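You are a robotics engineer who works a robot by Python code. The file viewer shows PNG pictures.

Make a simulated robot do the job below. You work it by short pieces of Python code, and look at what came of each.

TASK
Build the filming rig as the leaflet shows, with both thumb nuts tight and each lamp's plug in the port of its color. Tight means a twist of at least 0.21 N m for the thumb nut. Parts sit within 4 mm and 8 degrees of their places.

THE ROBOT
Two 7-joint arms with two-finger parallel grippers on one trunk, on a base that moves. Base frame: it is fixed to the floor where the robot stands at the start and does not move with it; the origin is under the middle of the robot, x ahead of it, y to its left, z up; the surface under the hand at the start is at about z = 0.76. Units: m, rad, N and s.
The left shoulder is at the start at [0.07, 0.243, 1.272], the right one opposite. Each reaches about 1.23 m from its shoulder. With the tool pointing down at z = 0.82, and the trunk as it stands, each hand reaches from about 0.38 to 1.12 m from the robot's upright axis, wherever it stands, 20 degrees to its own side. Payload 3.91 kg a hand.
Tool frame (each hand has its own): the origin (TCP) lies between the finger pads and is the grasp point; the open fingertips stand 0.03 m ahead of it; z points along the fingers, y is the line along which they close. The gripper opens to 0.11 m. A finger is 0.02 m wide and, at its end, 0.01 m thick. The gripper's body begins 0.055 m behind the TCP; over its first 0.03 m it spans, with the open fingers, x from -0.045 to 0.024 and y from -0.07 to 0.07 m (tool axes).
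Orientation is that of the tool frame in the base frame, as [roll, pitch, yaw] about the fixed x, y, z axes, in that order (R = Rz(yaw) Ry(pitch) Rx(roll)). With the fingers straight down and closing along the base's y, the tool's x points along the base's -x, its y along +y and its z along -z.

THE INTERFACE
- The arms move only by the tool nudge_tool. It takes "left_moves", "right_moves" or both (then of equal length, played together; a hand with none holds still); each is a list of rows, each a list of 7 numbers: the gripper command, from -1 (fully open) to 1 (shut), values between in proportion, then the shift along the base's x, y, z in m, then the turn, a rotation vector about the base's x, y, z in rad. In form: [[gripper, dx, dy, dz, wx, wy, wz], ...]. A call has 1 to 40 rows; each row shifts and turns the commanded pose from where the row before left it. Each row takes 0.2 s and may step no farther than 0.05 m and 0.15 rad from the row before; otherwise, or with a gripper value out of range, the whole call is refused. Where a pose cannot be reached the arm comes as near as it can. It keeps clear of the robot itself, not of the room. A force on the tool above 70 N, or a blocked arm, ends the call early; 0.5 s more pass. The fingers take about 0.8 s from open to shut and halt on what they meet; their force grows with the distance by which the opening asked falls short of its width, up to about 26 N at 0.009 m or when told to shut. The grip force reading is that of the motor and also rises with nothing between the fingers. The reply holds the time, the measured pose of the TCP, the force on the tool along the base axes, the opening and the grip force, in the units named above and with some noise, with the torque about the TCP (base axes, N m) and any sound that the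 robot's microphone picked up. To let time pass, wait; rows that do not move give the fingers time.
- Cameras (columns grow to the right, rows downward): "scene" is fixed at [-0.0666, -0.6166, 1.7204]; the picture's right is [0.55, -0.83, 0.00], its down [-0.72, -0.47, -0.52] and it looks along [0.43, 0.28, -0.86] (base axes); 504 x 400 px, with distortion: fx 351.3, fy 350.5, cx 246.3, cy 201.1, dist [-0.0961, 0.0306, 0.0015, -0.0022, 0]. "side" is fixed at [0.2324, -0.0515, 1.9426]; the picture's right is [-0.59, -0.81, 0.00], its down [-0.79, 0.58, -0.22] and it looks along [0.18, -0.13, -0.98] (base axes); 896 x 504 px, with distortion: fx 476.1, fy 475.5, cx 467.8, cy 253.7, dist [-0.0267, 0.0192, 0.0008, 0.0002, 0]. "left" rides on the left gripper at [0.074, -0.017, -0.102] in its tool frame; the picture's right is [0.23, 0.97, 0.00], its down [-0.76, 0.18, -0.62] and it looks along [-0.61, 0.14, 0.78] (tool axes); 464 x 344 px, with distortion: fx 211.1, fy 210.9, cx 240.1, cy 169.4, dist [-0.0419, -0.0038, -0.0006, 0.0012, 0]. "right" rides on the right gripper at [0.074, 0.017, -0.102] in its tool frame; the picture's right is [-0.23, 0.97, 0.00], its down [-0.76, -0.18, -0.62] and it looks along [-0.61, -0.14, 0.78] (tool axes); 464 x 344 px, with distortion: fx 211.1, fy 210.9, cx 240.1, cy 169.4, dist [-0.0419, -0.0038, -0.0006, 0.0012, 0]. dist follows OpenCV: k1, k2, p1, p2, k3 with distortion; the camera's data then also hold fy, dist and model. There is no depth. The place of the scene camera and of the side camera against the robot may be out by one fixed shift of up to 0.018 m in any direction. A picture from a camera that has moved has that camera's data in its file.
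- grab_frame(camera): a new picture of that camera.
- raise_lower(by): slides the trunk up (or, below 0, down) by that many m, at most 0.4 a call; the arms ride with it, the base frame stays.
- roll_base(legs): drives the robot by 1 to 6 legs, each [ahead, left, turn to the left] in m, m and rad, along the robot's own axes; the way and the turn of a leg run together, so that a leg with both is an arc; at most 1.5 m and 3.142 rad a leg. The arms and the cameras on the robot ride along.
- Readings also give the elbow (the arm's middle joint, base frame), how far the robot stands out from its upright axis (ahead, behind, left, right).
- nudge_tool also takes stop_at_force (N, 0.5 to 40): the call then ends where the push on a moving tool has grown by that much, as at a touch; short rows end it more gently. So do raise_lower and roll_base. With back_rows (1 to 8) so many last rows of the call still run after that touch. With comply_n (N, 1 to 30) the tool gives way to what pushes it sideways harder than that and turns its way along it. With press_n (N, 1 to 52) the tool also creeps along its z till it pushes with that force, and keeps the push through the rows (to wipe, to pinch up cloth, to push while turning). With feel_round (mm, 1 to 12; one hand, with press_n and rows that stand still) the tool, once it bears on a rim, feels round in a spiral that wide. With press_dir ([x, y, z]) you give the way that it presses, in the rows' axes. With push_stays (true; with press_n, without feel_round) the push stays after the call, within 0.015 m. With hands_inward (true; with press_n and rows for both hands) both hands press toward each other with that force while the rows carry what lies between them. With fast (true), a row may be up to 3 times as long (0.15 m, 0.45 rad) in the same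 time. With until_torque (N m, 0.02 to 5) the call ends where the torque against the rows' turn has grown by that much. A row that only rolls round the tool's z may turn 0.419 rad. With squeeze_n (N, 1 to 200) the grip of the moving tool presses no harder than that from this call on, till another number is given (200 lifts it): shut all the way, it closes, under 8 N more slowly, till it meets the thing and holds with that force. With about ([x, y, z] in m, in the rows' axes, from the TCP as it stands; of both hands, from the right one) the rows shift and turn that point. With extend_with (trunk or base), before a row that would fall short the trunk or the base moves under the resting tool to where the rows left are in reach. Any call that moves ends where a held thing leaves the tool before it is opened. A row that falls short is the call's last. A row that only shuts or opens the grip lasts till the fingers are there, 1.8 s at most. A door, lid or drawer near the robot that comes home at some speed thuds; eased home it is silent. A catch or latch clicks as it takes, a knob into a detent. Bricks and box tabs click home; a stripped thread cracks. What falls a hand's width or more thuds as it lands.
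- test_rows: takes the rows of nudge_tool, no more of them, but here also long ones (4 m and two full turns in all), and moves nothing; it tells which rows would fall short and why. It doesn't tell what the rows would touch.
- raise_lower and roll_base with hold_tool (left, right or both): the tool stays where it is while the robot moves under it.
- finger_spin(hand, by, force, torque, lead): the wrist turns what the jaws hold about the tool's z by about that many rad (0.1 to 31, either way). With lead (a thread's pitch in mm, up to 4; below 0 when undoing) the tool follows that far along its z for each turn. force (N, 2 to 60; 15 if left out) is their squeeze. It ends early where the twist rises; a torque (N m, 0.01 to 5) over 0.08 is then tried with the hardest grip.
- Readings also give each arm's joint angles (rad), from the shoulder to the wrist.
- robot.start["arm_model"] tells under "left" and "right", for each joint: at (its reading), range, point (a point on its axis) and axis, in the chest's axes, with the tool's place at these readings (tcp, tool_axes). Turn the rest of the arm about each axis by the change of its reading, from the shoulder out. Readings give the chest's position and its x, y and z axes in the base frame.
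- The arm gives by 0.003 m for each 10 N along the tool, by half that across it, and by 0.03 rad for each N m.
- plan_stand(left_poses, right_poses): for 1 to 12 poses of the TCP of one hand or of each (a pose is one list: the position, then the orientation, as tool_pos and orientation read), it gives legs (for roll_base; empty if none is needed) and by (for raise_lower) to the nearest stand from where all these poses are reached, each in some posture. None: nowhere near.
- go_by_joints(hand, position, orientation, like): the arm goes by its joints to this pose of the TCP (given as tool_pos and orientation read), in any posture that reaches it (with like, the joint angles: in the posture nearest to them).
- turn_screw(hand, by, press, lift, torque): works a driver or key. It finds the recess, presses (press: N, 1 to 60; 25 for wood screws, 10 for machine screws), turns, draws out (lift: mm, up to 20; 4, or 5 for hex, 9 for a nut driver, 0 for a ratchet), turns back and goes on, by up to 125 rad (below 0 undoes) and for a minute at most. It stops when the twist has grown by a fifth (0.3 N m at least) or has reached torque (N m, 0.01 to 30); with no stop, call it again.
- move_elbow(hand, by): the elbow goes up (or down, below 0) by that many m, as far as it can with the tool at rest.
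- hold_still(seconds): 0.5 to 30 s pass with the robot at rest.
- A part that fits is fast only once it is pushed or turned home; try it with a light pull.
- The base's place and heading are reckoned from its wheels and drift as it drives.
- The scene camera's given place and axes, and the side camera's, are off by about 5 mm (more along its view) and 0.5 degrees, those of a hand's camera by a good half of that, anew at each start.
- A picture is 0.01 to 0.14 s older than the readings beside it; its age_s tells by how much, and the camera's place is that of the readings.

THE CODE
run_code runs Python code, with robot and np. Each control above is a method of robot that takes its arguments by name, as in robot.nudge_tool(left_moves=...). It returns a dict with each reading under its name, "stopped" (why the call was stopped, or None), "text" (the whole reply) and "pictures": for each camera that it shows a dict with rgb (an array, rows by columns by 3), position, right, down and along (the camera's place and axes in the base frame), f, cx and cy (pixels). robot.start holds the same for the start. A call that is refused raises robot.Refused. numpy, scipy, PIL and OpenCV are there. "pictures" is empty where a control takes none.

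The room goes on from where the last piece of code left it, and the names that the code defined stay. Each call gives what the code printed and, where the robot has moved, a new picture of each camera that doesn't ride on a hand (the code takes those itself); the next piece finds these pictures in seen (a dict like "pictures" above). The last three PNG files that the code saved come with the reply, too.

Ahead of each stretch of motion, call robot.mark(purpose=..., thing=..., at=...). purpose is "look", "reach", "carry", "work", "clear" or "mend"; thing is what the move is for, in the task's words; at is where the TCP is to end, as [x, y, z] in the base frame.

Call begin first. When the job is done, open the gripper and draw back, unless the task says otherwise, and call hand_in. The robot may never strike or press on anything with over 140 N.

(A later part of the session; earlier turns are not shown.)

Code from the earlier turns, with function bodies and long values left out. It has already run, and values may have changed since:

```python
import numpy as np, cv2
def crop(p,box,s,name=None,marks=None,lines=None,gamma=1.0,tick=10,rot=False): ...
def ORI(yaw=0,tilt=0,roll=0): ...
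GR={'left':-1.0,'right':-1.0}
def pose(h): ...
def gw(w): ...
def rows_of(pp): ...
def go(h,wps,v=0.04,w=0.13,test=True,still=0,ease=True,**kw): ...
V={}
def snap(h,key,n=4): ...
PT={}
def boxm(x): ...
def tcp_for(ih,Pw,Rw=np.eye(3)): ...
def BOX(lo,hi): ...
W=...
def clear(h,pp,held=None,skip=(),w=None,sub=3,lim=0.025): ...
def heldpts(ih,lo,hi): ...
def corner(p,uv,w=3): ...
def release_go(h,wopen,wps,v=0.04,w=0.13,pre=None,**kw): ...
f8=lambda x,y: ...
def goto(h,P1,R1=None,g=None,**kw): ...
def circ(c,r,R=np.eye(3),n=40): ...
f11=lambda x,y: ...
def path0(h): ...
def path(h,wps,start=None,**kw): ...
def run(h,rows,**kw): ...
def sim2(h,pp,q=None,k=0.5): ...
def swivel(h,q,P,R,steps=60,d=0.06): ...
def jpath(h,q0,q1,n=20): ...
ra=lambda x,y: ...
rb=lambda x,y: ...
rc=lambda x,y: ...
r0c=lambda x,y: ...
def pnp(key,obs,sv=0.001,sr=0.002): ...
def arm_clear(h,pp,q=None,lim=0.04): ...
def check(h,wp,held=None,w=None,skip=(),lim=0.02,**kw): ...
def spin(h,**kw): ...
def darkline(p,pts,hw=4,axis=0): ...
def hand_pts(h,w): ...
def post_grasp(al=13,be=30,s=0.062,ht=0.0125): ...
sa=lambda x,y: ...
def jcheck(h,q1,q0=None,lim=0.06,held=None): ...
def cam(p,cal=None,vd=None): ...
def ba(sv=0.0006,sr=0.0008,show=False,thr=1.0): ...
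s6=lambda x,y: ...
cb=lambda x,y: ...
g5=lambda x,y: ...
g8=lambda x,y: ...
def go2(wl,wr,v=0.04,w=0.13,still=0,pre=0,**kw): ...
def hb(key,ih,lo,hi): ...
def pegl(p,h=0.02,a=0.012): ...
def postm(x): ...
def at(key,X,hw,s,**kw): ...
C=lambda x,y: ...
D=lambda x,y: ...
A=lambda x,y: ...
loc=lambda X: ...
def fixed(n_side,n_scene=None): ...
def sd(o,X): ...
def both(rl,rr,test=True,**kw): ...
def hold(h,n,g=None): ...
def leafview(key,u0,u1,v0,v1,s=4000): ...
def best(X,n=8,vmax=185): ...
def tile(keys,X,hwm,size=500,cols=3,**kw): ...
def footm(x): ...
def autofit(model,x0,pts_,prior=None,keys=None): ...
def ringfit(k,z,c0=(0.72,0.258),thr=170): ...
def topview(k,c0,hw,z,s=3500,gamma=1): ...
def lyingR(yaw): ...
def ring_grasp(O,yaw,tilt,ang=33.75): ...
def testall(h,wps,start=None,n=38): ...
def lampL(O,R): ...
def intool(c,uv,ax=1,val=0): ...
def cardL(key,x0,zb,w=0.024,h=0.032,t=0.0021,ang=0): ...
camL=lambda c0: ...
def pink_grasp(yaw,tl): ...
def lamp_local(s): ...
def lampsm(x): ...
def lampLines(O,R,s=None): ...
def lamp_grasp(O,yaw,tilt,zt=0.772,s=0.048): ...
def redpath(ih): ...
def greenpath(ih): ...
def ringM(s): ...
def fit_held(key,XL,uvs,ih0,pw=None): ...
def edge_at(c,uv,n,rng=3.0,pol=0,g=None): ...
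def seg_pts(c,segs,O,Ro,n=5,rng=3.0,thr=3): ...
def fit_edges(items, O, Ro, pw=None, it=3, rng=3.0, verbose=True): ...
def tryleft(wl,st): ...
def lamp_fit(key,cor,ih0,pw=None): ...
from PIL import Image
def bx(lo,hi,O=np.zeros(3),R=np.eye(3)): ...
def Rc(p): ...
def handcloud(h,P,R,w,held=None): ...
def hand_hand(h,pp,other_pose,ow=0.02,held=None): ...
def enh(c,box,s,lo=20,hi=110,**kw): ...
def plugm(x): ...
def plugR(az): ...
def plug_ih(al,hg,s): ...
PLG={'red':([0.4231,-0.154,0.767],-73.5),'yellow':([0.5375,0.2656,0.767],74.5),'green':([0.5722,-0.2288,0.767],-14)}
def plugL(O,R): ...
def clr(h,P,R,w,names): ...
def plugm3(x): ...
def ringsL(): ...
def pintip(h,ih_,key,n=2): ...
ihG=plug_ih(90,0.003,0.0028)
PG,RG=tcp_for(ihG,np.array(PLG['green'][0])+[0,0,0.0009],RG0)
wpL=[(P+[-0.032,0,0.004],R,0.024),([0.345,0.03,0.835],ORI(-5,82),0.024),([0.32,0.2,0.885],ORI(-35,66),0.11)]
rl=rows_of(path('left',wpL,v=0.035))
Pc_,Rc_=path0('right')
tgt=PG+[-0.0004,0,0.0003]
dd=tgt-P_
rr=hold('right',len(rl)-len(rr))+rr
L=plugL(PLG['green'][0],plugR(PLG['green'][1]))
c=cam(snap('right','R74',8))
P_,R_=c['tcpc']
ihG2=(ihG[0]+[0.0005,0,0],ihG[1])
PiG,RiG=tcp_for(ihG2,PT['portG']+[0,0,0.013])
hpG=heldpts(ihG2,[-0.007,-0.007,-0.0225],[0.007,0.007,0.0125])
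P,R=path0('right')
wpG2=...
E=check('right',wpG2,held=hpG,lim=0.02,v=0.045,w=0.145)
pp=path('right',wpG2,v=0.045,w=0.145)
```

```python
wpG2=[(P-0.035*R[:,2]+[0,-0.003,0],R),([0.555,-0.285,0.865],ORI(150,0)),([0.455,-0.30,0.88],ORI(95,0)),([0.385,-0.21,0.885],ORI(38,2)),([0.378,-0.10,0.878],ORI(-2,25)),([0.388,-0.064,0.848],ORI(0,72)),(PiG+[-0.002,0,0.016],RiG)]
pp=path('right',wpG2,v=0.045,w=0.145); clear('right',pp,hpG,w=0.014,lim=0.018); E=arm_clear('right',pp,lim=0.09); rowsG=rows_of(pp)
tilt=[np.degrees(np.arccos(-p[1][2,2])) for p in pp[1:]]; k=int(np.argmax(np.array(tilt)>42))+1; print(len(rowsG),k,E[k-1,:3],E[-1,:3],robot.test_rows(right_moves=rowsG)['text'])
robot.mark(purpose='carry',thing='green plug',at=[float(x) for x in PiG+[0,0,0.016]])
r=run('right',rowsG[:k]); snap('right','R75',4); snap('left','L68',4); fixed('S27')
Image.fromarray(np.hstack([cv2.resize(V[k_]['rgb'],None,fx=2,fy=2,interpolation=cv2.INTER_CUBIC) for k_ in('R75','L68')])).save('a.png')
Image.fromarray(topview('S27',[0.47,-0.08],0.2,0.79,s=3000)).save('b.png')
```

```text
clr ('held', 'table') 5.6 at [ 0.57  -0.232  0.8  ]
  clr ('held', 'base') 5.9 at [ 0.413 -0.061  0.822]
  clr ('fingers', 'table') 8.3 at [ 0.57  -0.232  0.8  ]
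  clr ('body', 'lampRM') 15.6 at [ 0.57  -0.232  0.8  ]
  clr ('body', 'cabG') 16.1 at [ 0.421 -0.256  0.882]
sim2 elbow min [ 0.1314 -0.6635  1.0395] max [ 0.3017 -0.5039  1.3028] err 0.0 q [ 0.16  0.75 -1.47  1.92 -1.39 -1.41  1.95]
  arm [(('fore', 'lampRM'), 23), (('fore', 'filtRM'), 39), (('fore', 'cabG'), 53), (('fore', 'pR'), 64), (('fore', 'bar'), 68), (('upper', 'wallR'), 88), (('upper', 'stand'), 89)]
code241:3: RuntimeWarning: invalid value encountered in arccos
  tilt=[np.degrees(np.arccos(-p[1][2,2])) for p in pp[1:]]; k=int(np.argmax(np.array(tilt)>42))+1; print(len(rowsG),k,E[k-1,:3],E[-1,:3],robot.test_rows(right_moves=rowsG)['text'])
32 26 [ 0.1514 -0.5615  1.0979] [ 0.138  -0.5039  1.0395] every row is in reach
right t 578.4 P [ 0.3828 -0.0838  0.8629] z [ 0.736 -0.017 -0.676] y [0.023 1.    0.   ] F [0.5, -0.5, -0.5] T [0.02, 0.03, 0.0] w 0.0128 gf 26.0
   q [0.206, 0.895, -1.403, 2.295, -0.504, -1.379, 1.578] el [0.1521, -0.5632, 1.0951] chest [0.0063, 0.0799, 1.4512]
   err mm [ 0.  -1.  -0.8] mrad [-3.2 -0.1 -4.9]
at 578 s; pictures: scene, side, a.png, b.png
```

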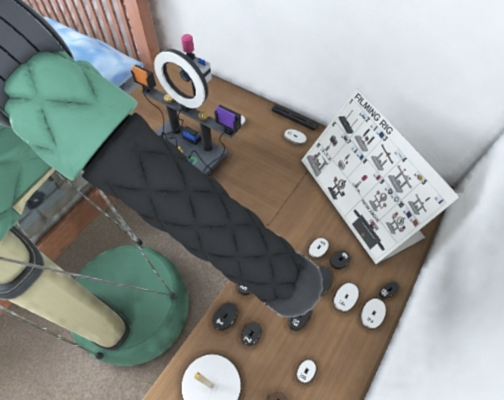

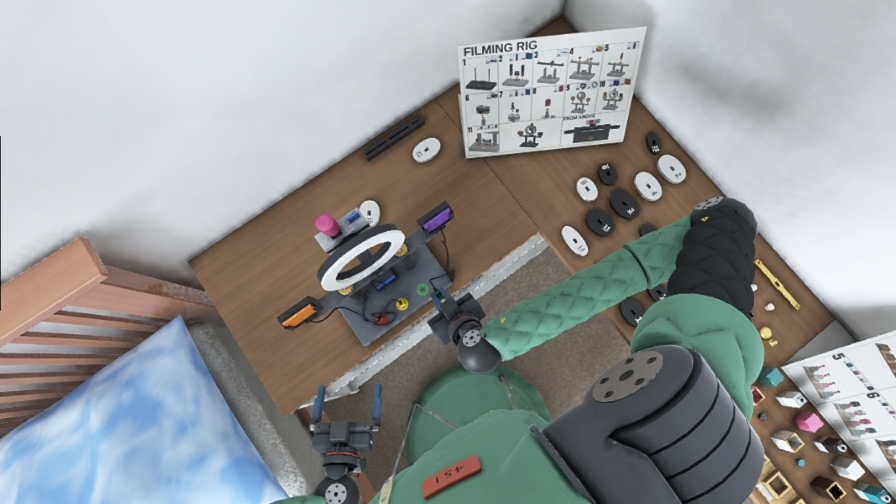

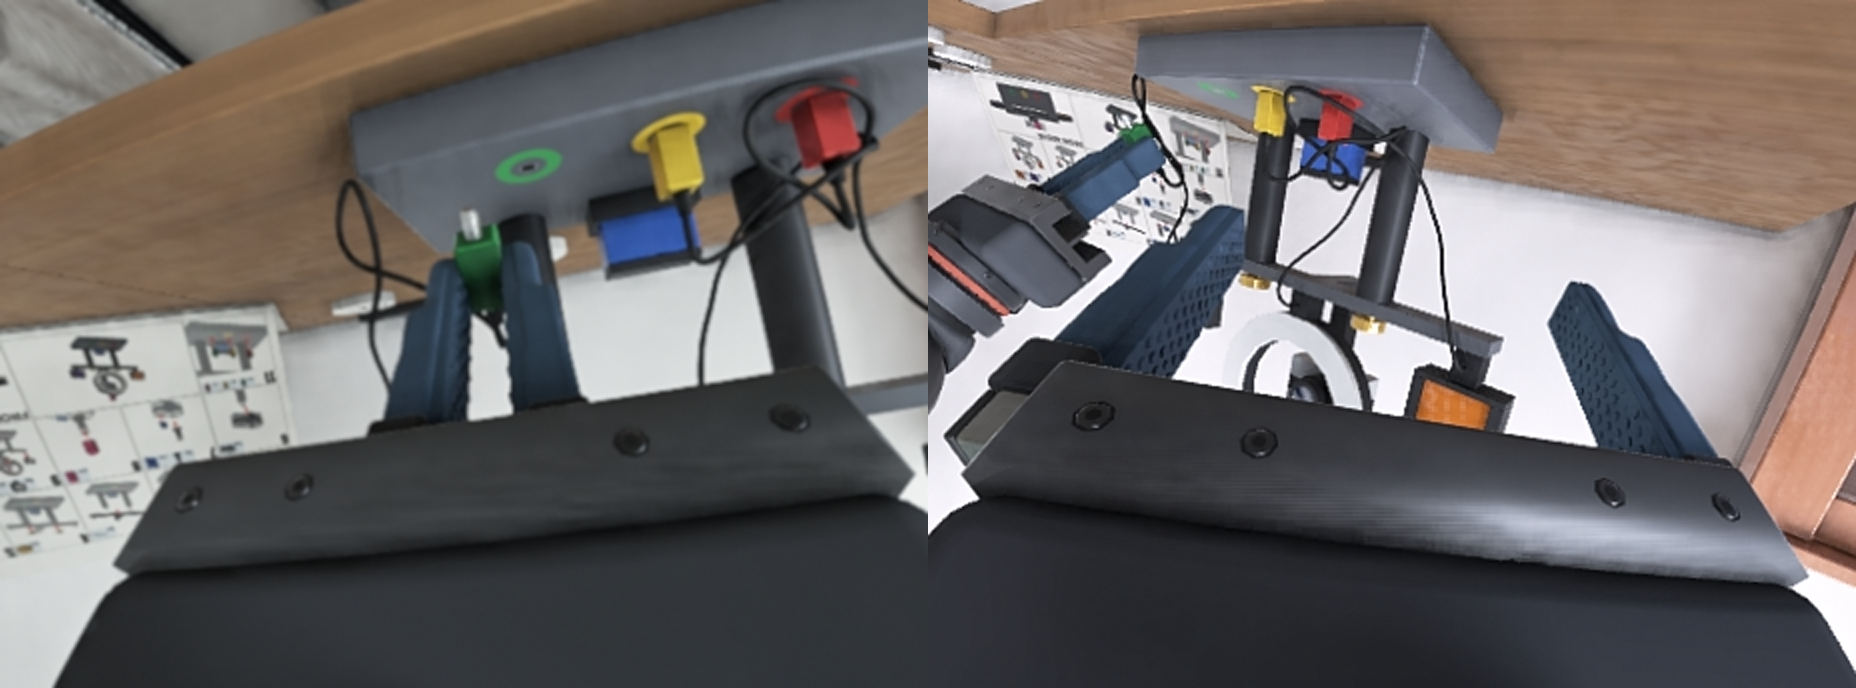

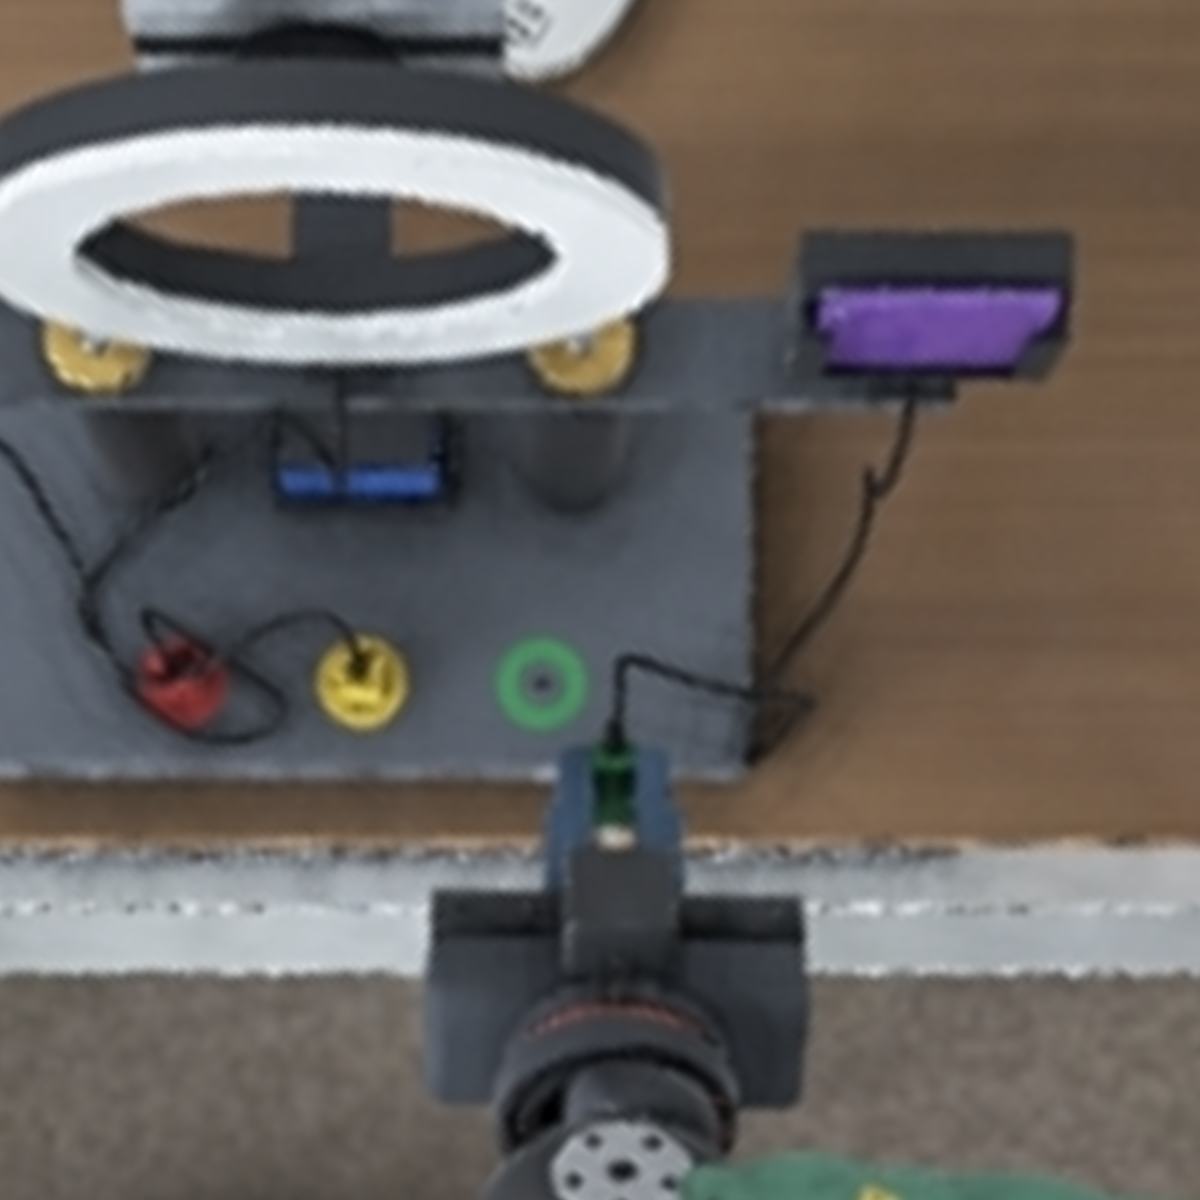

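```python
r=run('right',rowsG[k:]+hold('right',1))
t=pintip('right',ihG2,'R76',4); e=PT['portG']-t; print('tip',t,'off',e*1e3)
snap('left','L69',12); fixed('S28')
P_,R_=cam('R76')['tcpc']; Lp=plugL(P_+R_@ihG2[0],R_@ihG2[1])+ringsL()
Image.fromarray(np.vstack([tile(['S28','L69','R75'],PT['portG']+[0,0,0.01],0.03,size=550,lines=Lp),tile(['S28','L69','R75'],PT['portG']+[0,0,0.01],0.03,size=550)])).save('a.png')
```

```text
right t 580.0 P [ 0.4113 -0.061   0.8208] z [ 1.    -0.006 -0.007] y [ 0.006  1.    -0.001] F [-0.6, 0.4, -0.4] T [-0.01, 0.0, 0.02] w 0.0128 gf 25.9
   q [0.157, 0.752, -1.477, 1.929, -1.389, -1.426, 1.946] el [0.1407, -0.5072, 1.0391] chest [0.0078, 0.0811, 1.452]
   err mm [-1.8  0.1 -1.1] mrad [-1.3  6.7 -6. ]
tip [ 0.4394 -0.0619  0.7938] off [ 2.839   0.7581 -4.3558]
at 580 s; pictures: scene, side, a.png
```

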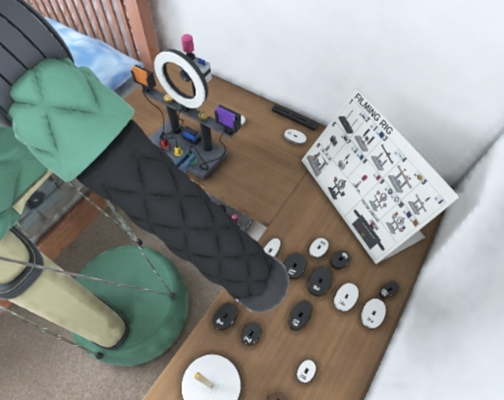

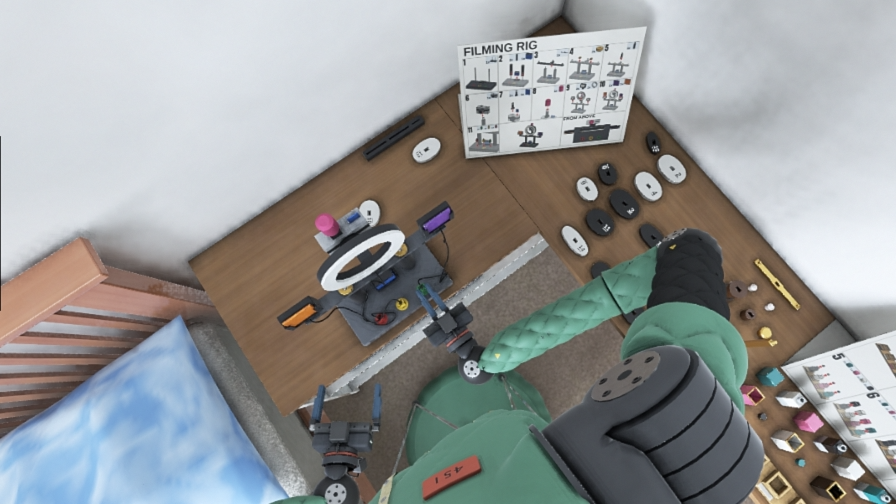

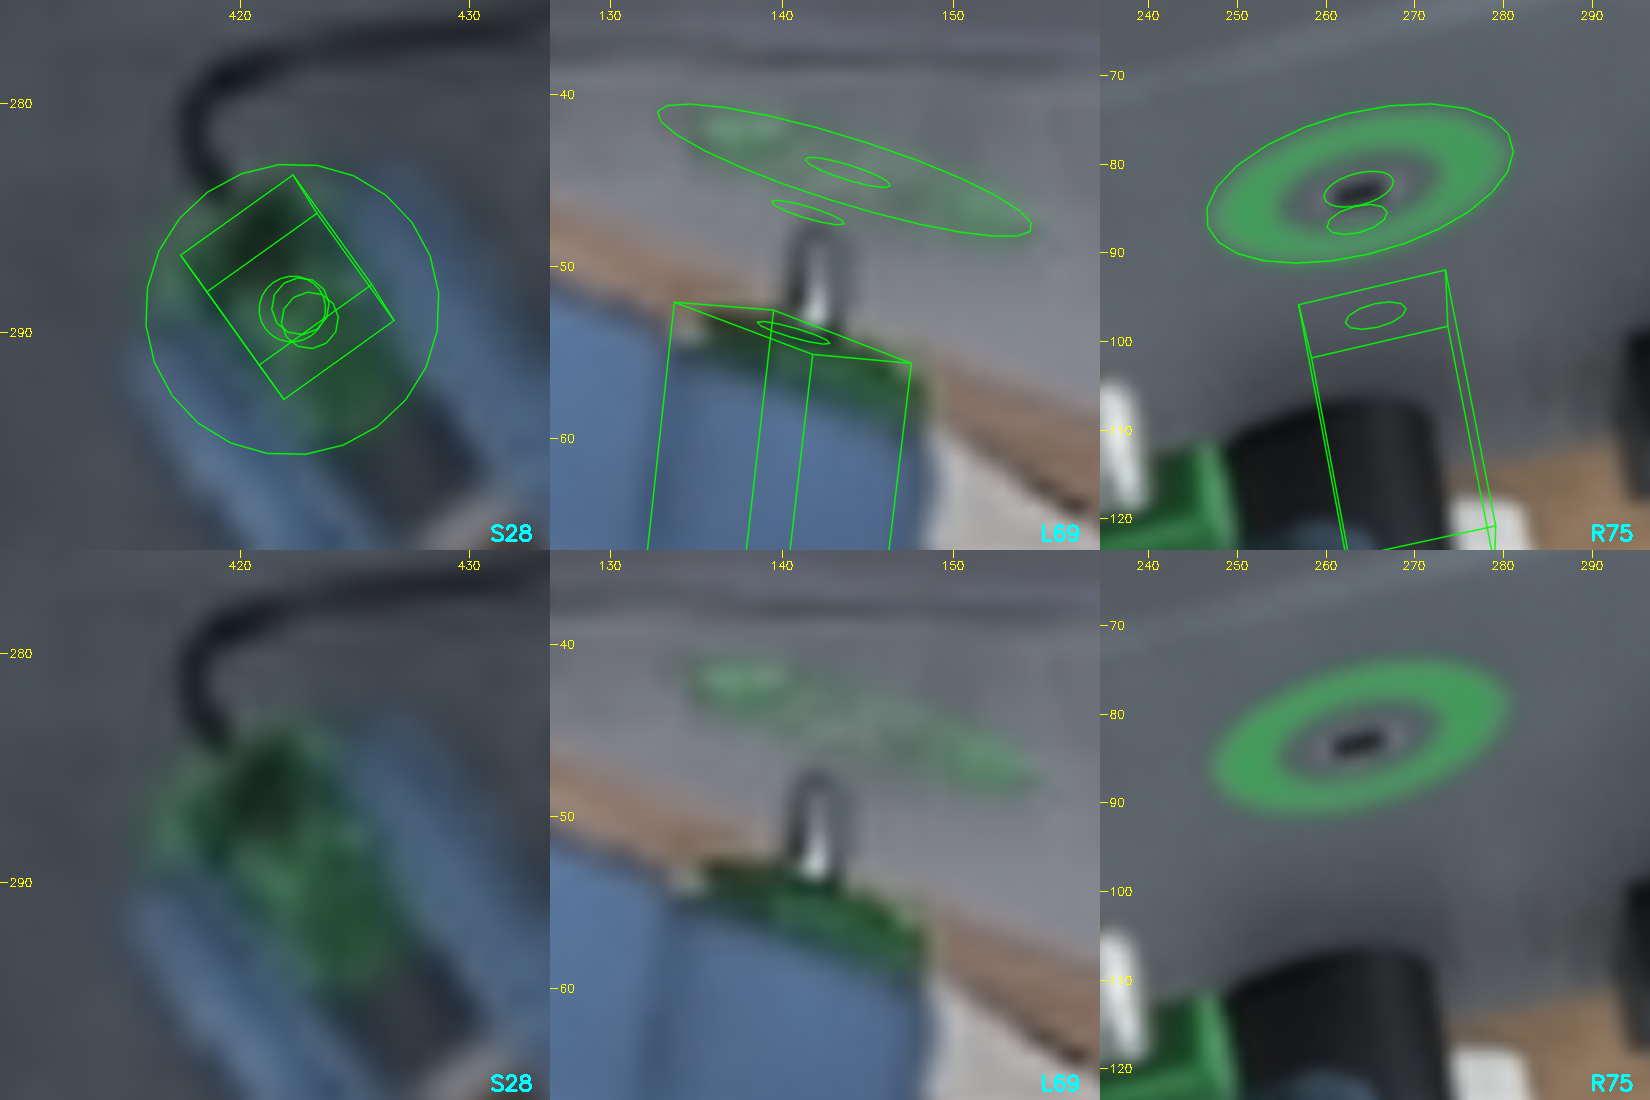

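```python
robot.mark(purpose='work',thing='green plug',at=[float(x) for x in PiG])
r=run('right',[[1,0.0024,0.0006,-0.001,0,0,0],[1,0,0,0,0,0,0]])
t=pintip('right',ihG2,'R77',2); e=PT['portG']-t; print('tip',t,'off',e*1e3)
if np.abs(e[:2]).max()<0.002:
    r=run('right',[[1,float(e[0])*0.7,float(e[1])*0.7,-0.001,0,0,0]]+[[1,0,0,-0.0015,0,0,0]]*9,stop_at_force=6)
    t=pintip('right',ihG2,'R78',2); e=PT['portG']-t; print('tip',t,'off',e*1e3)
    if e[2]>0.0015:
        r=run('right',[[1,0,0,-0.0015,0,0,0]]*11,stop_at_force=21)
        t=pintip('right',ihG2,'R79',6); e=PT['portG']-t; print('tip',t,'off',e*1e3)
snap('left','L70',12)
Image.fromarray(crop(cam('L70'),(115,30,225,90),12)).save('a.png')
```

```text
right t 580.5 P [ 0.4159 -0.061   0.8195] z [ 1.    -0.005 -0.005] y [ 0.005  1.    -0.001] F [0.2, 0.6, 0.2] T [-0.03, 0.02, 0.0] w 0.0128 gf 25.8
   q [0.161, 0.749, -1.473, 1.923, -1.386, -1.422, 1.946] el [0.1396, -0.5034, 1.037] chest [0.0079, 0.0811, 1.4519]
   err mm [ 0.4 -0.5 -1.4] mrad [-1.   4.7 -5. ]
tip [ 0.4426 -0.0616  0.7931] off [-0.2786  0.4383 -3.7303]
  >> stopped in row 9 (right hand): the force on the tool changed by as much as was asked; the commanded pose now lies on the row's line, as far along as the tool got
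right t 582.8 P [ 0.4143 -0.0614  0.8121] z [ 1.    -0.006 -0.007] y [ 0.006  1.    -0.001] F [0.0, 0.3, -0.9] T [-0.01, 0.01, -0.01] w 0.0128 gf 25.6
   q [0.155, 0.744, -1.471, 1.908, -1.391, -1.419, 1.958] el [0.1385, -0.5017, 1.0347] chest [0.0081, 0.081, 1.4519]
   err mm [-1.  -1.2  0. ] mrad [-0.5  6.8 -6. ]
tip [ 0.4422 -0.0614  0.7855] off [0.1325 0.2535 3.9539]
  >> heard: snap | stopped in row 9 (right hand): the force on the tool changed by as much as was asked; the commanded pose now lies on the row's line, as far along as the tool got
right t 585.1 P [ 0.4147 -0.0599  0.8072] z [ 1.    -0.007  0.003] y [ 0.007  1.    -0.001] F [-1.7, -1.3, 2.0] T [-0.04, -0.08, -0.03] w 0.0128 gf 26.3
   q [0.148, 0.735, -1.468, 1.888, -1.405, -1.422, 1.969] el [0.1355, -0.4988, 1.0328] chest [0.0077, 0.0809, 1.4517]
   err mm [-0.6  0.3  0. ] mrad [-0.9 -2.6 -7. ]
tip [ 0.4419 -0.0607  0.7806] off [ 0.3793 -0.392   8.8199]
at 585 s; pictures: scene, side, a.png
```

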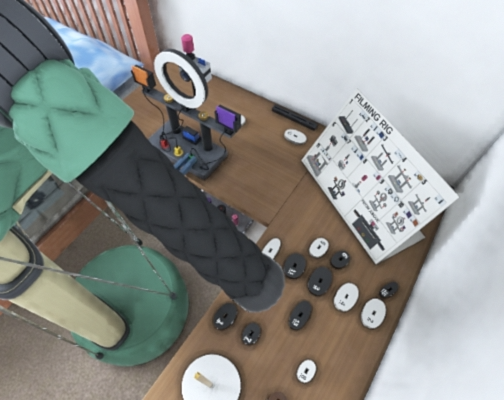

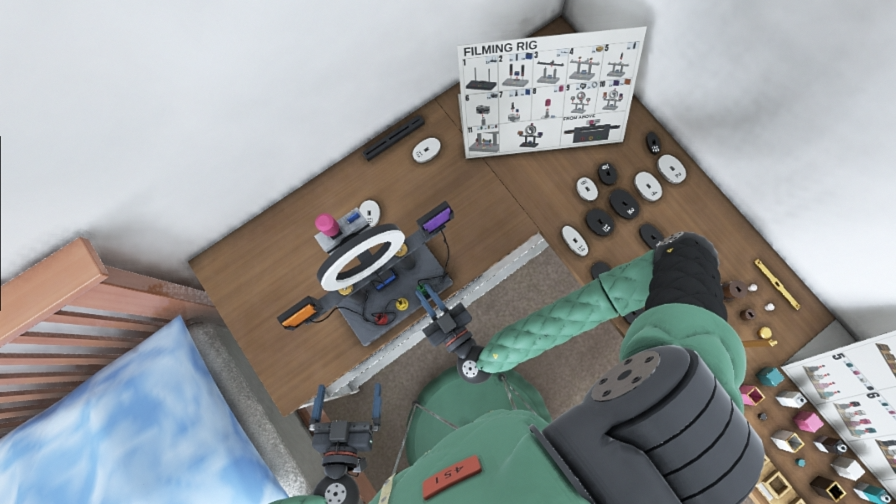

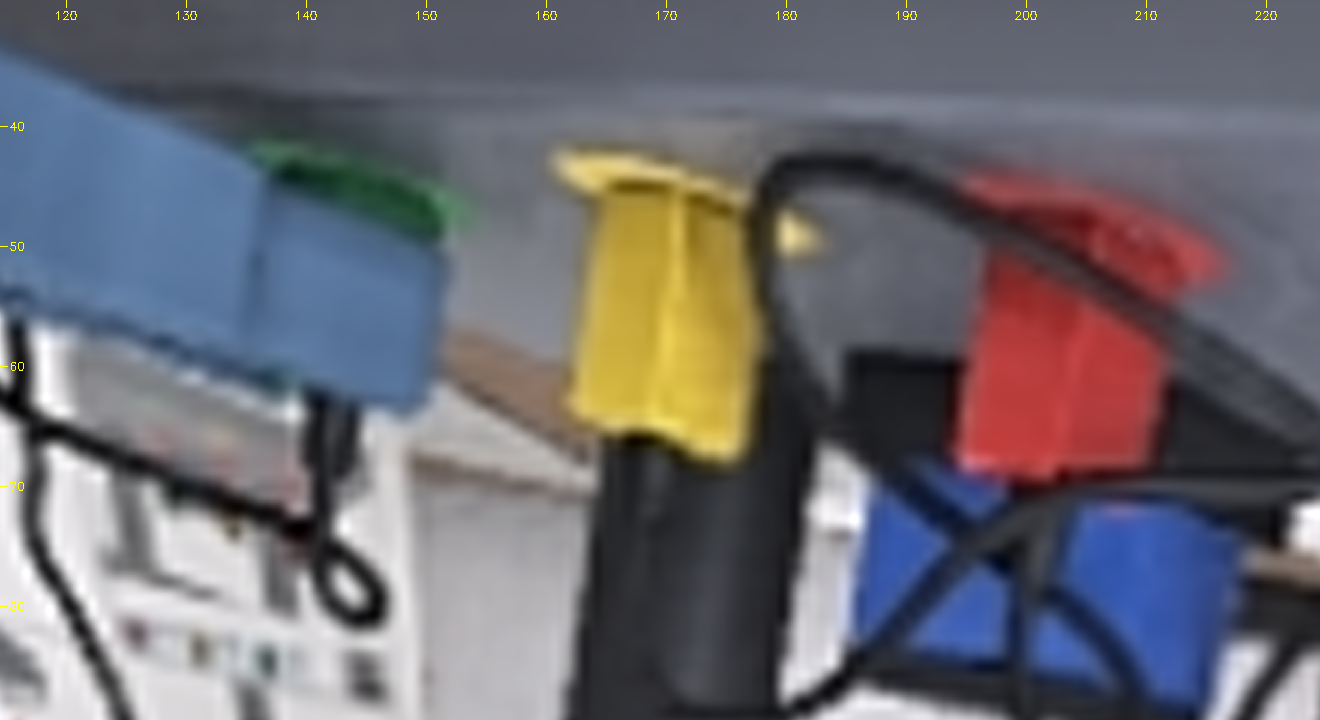

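```python
r=run('right',[[1,0,0,0.0005,0,0,0]]*2+hold('right',2))
W['plugGM']=BOX([0.435,-0.0685,0.79],[0.4495,-0.054,0.828])
P,R=path0('right'); GR['right']=gw(0.024)
cands={'a':[(P+[-0.032,0,0.004],R,0.024),([0.35,-0.07,0.835],ORI(0,75),0.024),([0.335,-0.09,0.875],ORI(0,55),0.11)],
'b':[(P+[-0.032,0,0.004],R,0.024),([0.35,-0.065,0.83],ORI(0,80),0.024),([0.32,-0.065,0.86],ORI(0,68),0.11)]}
for k_,w_ in cands.items():
    print(k_); pp=path('right',w_); print(robot.test_rows(right_moves=rows_of(pp))['text']); clear('right',pp,lim=0.02,skip=('cabG','cabG2')); E=arm_clear('right',pp,lim=0.12); print(hand_hand('right',pp,pose('left'),0.11))
GR['right']=1.0
```

```text
right t 586.0 P [ 0.4147 -0.0599  0.8073] z [ 1.    -0.011  0.003] y [ 0.011  1.    -0.001] F [-1.5, -2.7, 1.0] T [-0.01, -0.04, -0.06] w 0.0128 gf 25.7
   q [0.15, 0.735, -1.468, 1.888, -1.403, -1.422, 1.969] el [0.1355, -0.4988, 1.0328] chest [0.0075, 0.0809, 1.452]
   err mm [-0.6  0.3 -0.9] mrad [ -0.9  -2.6 -11. ]
a
every row is in reach
  clr ('fingers', 'plugGM') 3.7 at [ 0.411 -0.06   0.809]
  clr ('fingers', 'base') 7.8 at [ 0.411 -0.06   0.809]
sim2 elbow min [ 0.1057 -0.5709  1.0372] max [ 0.1311 -0.4989  1.1053] err 0.0 q [ 0.11  0.93 -1.43  2.31 -0.75 -1.37  1.64]
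  arm [(('upper', 'stand'), 66), (('fore', 'stand'), 79), (('fore', 'junk'), 106), (('upper', 'junk'), 116)]
(np.float64(0.13225120255548653), array([ 0.346, -0.076,  0.847]))
b
every row is in reach
  clr ('fingers', 'plugGM') 3.7 at [ 0.411 -0.06   0.809]
  clr ('fingers', 'base') 7.8 at [ 0.411 -0.06   0.809]
sim2 elbow min [ 0.095  -0.5427  1.0372] max [ 0.1312 -0.4989  1.0728] err 0.0 q [ 0.06  0.85 -1.48  2.21 -1.07 -1.41  1.74]
  arm [(('upper', 'stand'), 57), (('fore', 'stand'), 69), (('fore', 'junk'), 104), (('upper', 'junk'), 115)]
(np.float64(0.12122413994732668), array([ 0.32 , -0.065,  0.86 ]))
at 586 s; pictures: scene, side
```

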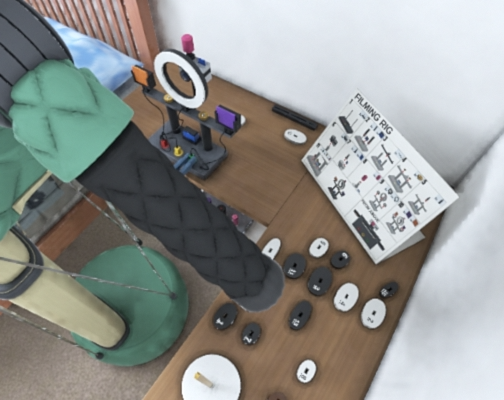

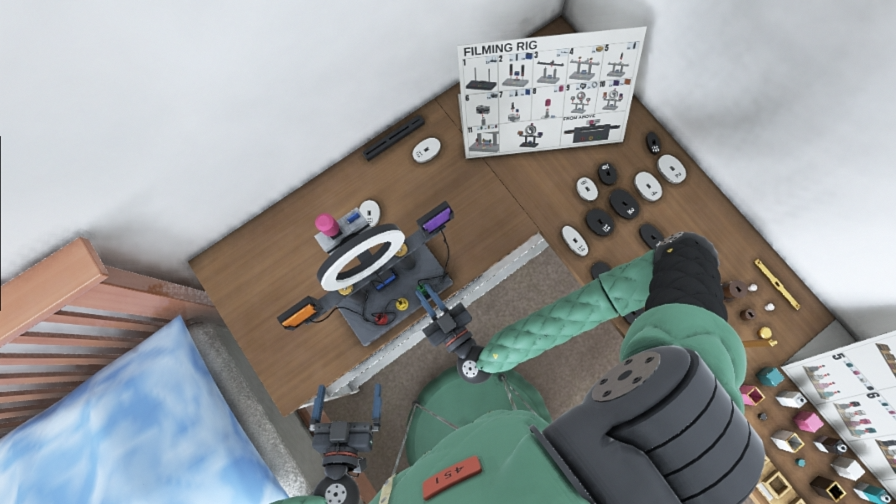

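```python
r=run('right',[[1,0,0,0.0005,0,0,0]]*2+hold('right',2))
t=pintip('right',ihG2,'R80',2); e=PT['portG']-t; print('off',e*1e3, r['text'][:0])
if e[2]>0.0072 and 'heard' not in r['text']:
    robot.mark(purpose='clear',thing='green plug',at=[0.325,-0.085,0.875])
    r=run('right',[[1,-0.0003,-0.0005,-0.001,0,0,0],[gw(0.024),0,0,0,0,0,0]])
    P,R=path0('right')
    w_=[(P+[-0.034,0,0.004],R,0.024),([0.348,-0.068,0.835],ORI(0,76),0.024),([0.325,-0.085,0.875],ORI(0,58),0.11)]
    arm_clear('right',path('right',w_),lim=0.08)
    r=go('right',w_,v=0.03,still=2)
    snap('right','R81',12); snap('left','L71',12); fixed('S29','C20')
    Image.fromarray(np.hstack([cv2.resize(V[k_]['rgb'][::-1,::-1],None,fx=2,fy=2,interpolation=cv2.INTER_CUBIC) for k_ in('R81','L71')])).save('a.png')
    Image.fromarray(topview('S29',[0.52,0.0],0.27,0.79,s=2500)).save('b.png')
    Image.fromarray(crop(cam('C20'),(120,20,270,190),7,tick=0)).save('c.png')
```

```text
right t 586.9 P [ 0.4148 -0.0599  0.8074] z [ 1.    -0.01  -0.002] y [ 0.01  1.   -0.  ] F [-1.6, -1.8, -4.0] T [-0.02, 0.14, -0.05] w 0.0128 gf 26.7
   q [0.148, 0.735, -1.466, 1.892, -1.4, -1.421, 1.965] el [0.1355, -0.4988, 1.0328] chest [0.0079, 0.0808, 1.4519]
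   err mm [-0.5  0.3 -1.8] mrad [ -0.5   1.7 -10. ]
off [ 0.6163 -0.5764  8.3372] 
right t 587.8 P [ 0.4149 -0.0598  0.8075] z [ 1.    -0.008 -0.003] y [ 0.008  1.    -0.001] F [-0.8, -0.4, -0.4] T [-0.04, -0.01, 0.03] w 0.0238 gf 0.1
   q [0.148, 0.737, -1.466, 1.892, -1.398, -1.419, 1.965] el [0.1355, -0.4988, 1.0328] chest [0.0079, 0.0811, 1.452]
   err mm [-0.1  0.9 -0.7] mrad [-0.9  2.7 -8. ]
sim2 elbow min [ 0.102  -0.5663  1.0376] max [ 0.13   -0.4994  1.0993] err 0.0 q [ 0.09  0.92 -1.45  2.3  -0.84 -1.38  1.66]
  arm [(('upper', 'stand'), 63), (('fore', 'stand'), 76)]
right t 590.1 P [ 0.3243 -0.0842  0.8732] z [ 0.846 -0.007 -0.533] y [ 0.006  1.    -0.005] F [-0.5, -0.1, -0.1] T [0.01, -0.01, -0.03] w 0.1099 gf 0.1
   q [0.08, 0.906, -1.454, 2.302, -0.853, -1.405, 1.655] el [0.1037, -0.5656, 1.0941] chest [0.0052, 0.079, 1.4519]
   err mm [-0.7  0.8 -1.8] mrad [-4.6  3.3 -5.7]
at 590 s; pictures: scene, side, a.png, b.png, c.png
```

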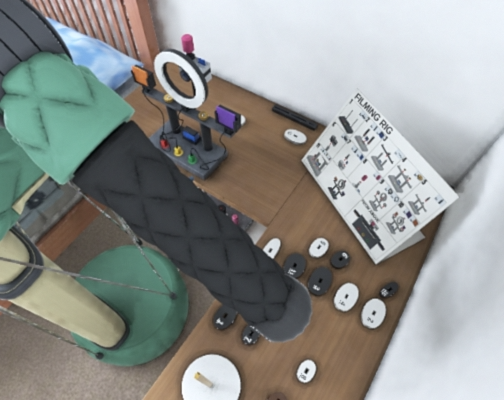

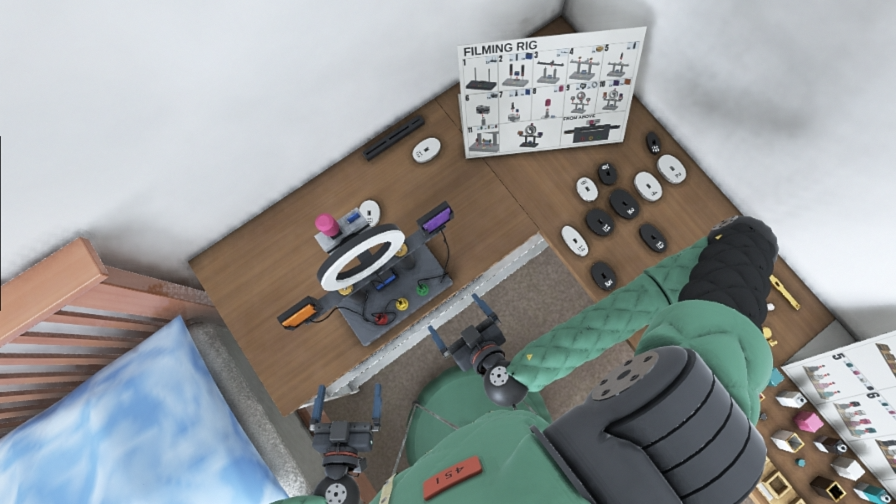

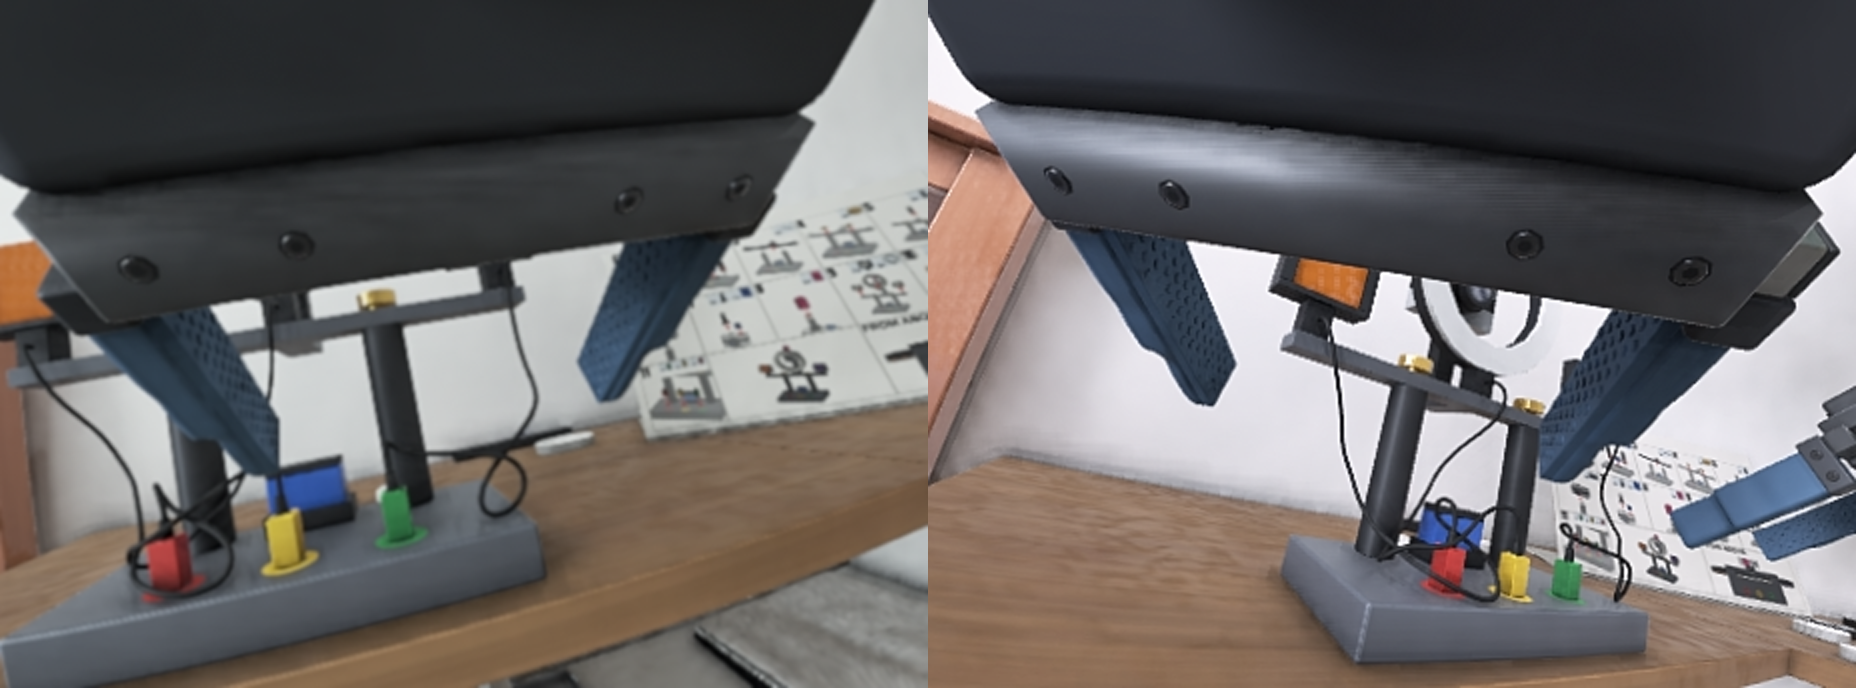

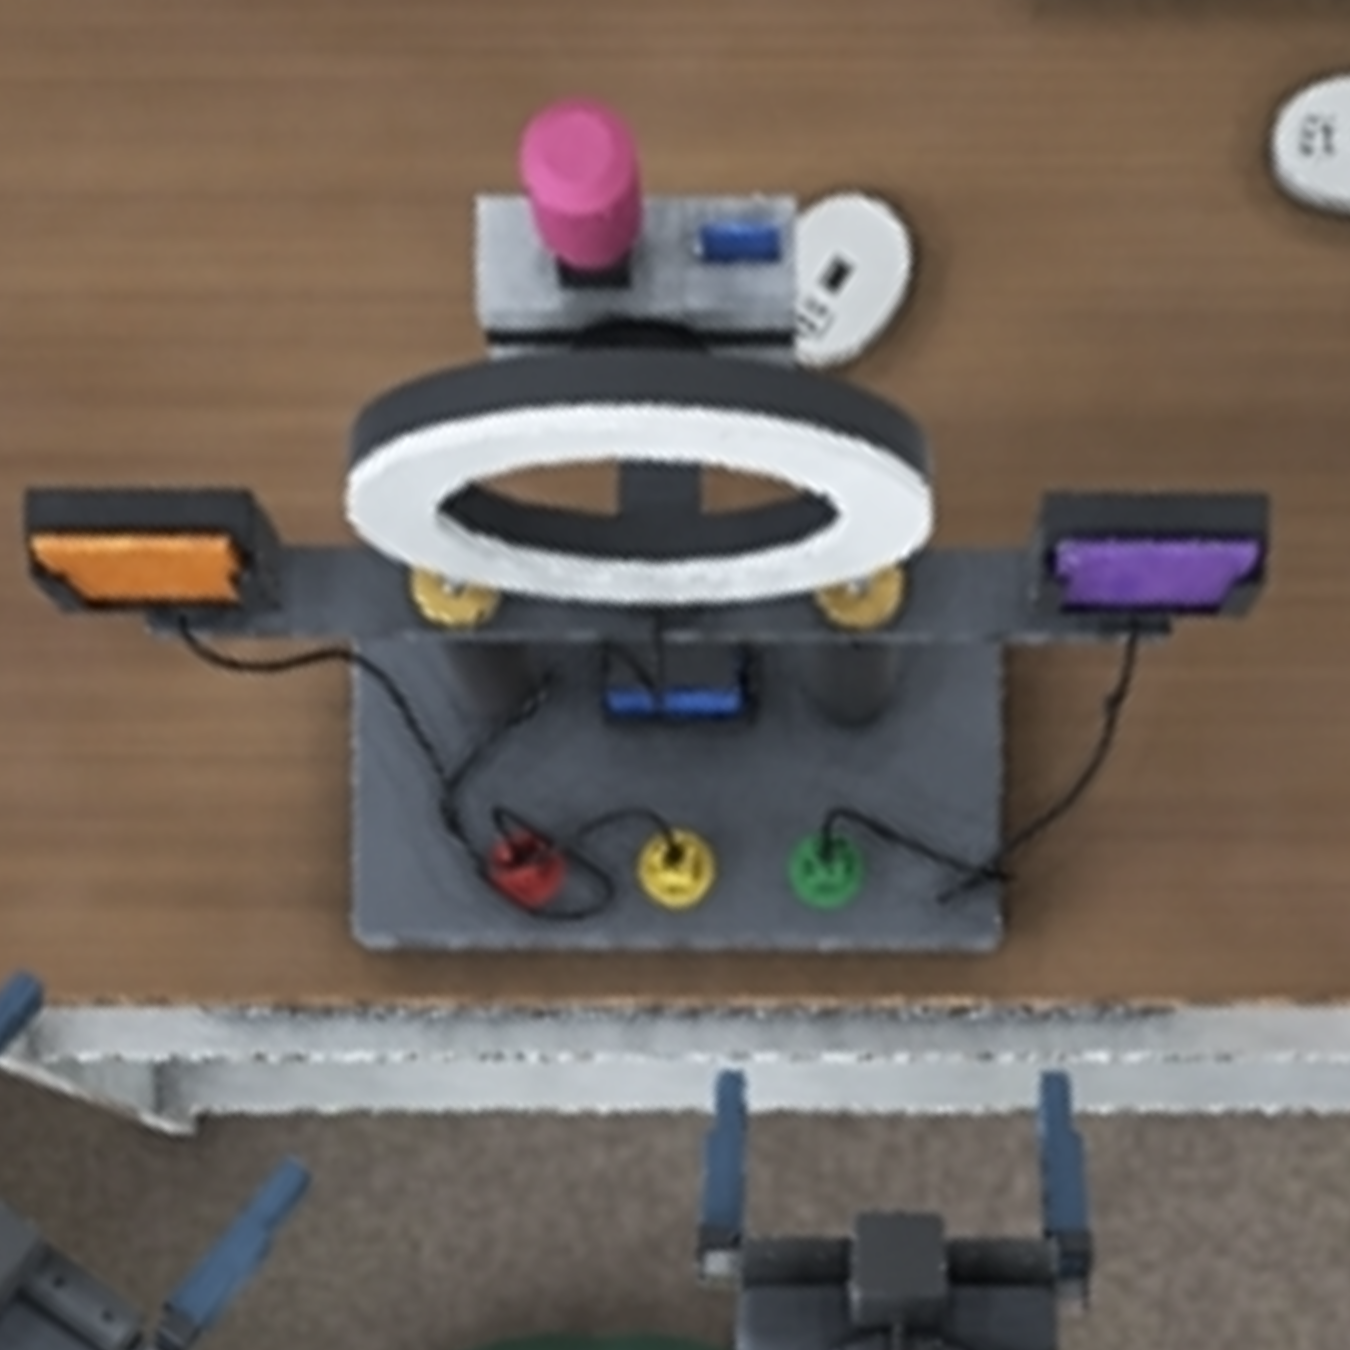

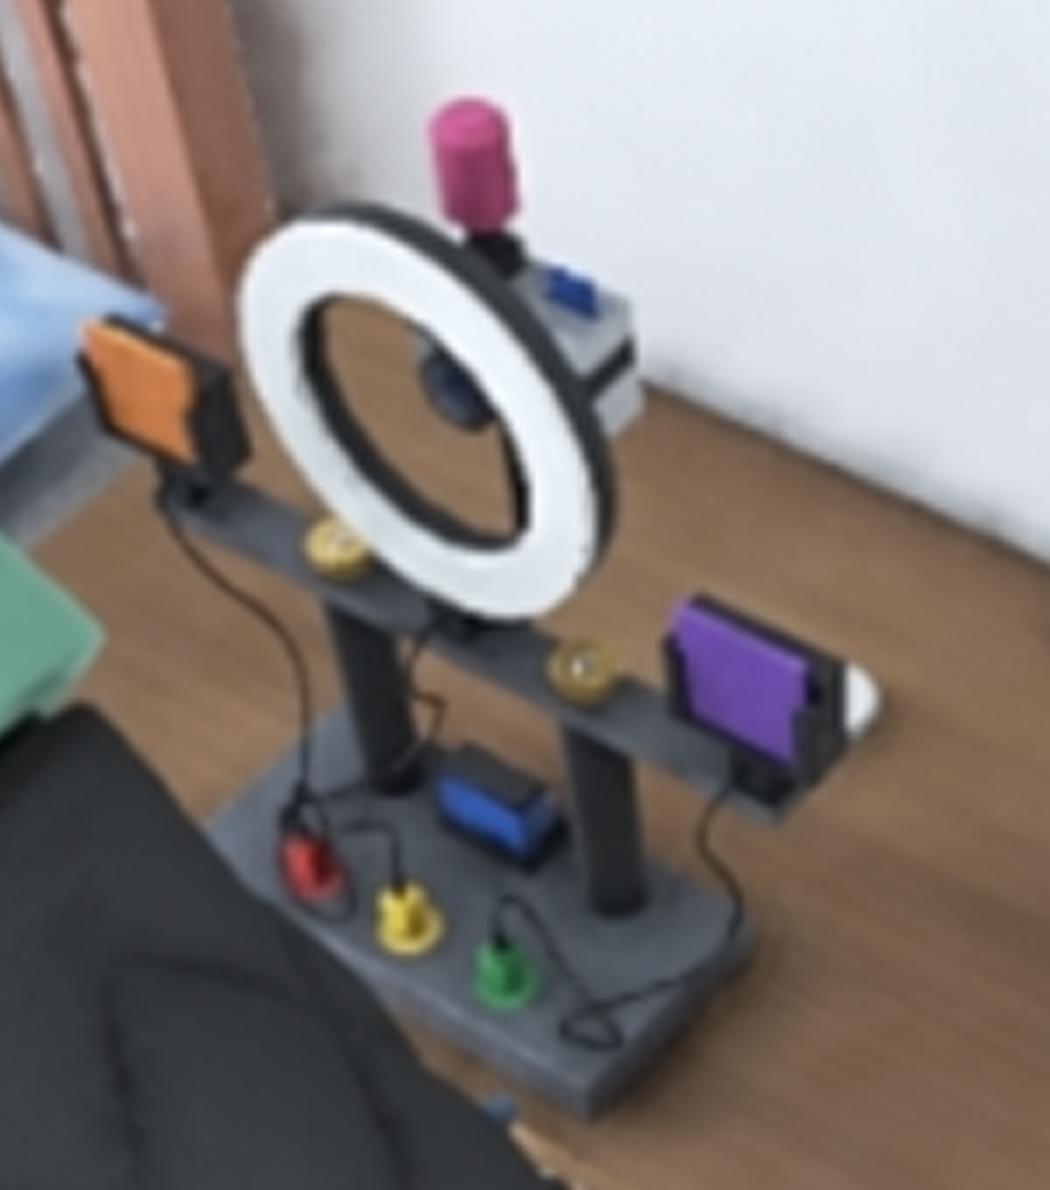

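```python
Lp=sum([plugL(PT[k_]+[0,0,0.013],np.eye(3))[:12] for k_ in('portR','portY','portG')],[])
Ll=sum([lampLines(np.array([0.515,y,0.932]),np.eye(3))+bx([0.502,y-0.0305,0.963],[0.506,y+0.0305,1.02]) for y in(0.163,-0.166)],[])
a=np.hstack([tile(['R81'],PT[k_]+[0,0,0.012],0.025,size=400,cols=1,lines=Lp)[::-1,::-1] for k_ in('portR','portY','portG')])
b=np.hstack([tile(['L71'],[0.51,0.163,0.97],0.055,size=400,cols=1,lines=Ll)[::-1,::-1],tile(['C20'],[0.51,0.163,0.98],0.055,size=400,cols=1,lines=Ll),tile(['C20'],[0.51,-0.166,0.98],0.055,size=400,cols=1,lines=Ll)])
Image.fromarray(np.vstack([a,b])).save('a.png')
s0=robot.start['pictures']['side']['rgb']; s1=V['S29']['rgb']
Image.fromarray(np.vstack([cv2.resize(x,None,fx=1.5,fy=1.5,interpolation=cv2.INTER_CUBIC) for x in(s0,s1)])).save('b.png')
o=W['leaflet']; bk=best(o[1]+0.0*o[3][:,0],5); print(bk)
Image.fromarray(np.hstack([cv2.resize(leafview(k_,-0.21,0.21,-0.15,0.15,s=2200)[:,::1],(924,660)) for k_ in('S29','R81')])).save('c.png')
```

```text
[(1.3, 'R0'), (2.57, 'S0'), (2.57, 'S1'), (2.57, 'S10'), (2.57, 'S11')]
at 590 s; pictures: a.png, b.png, c.png
```

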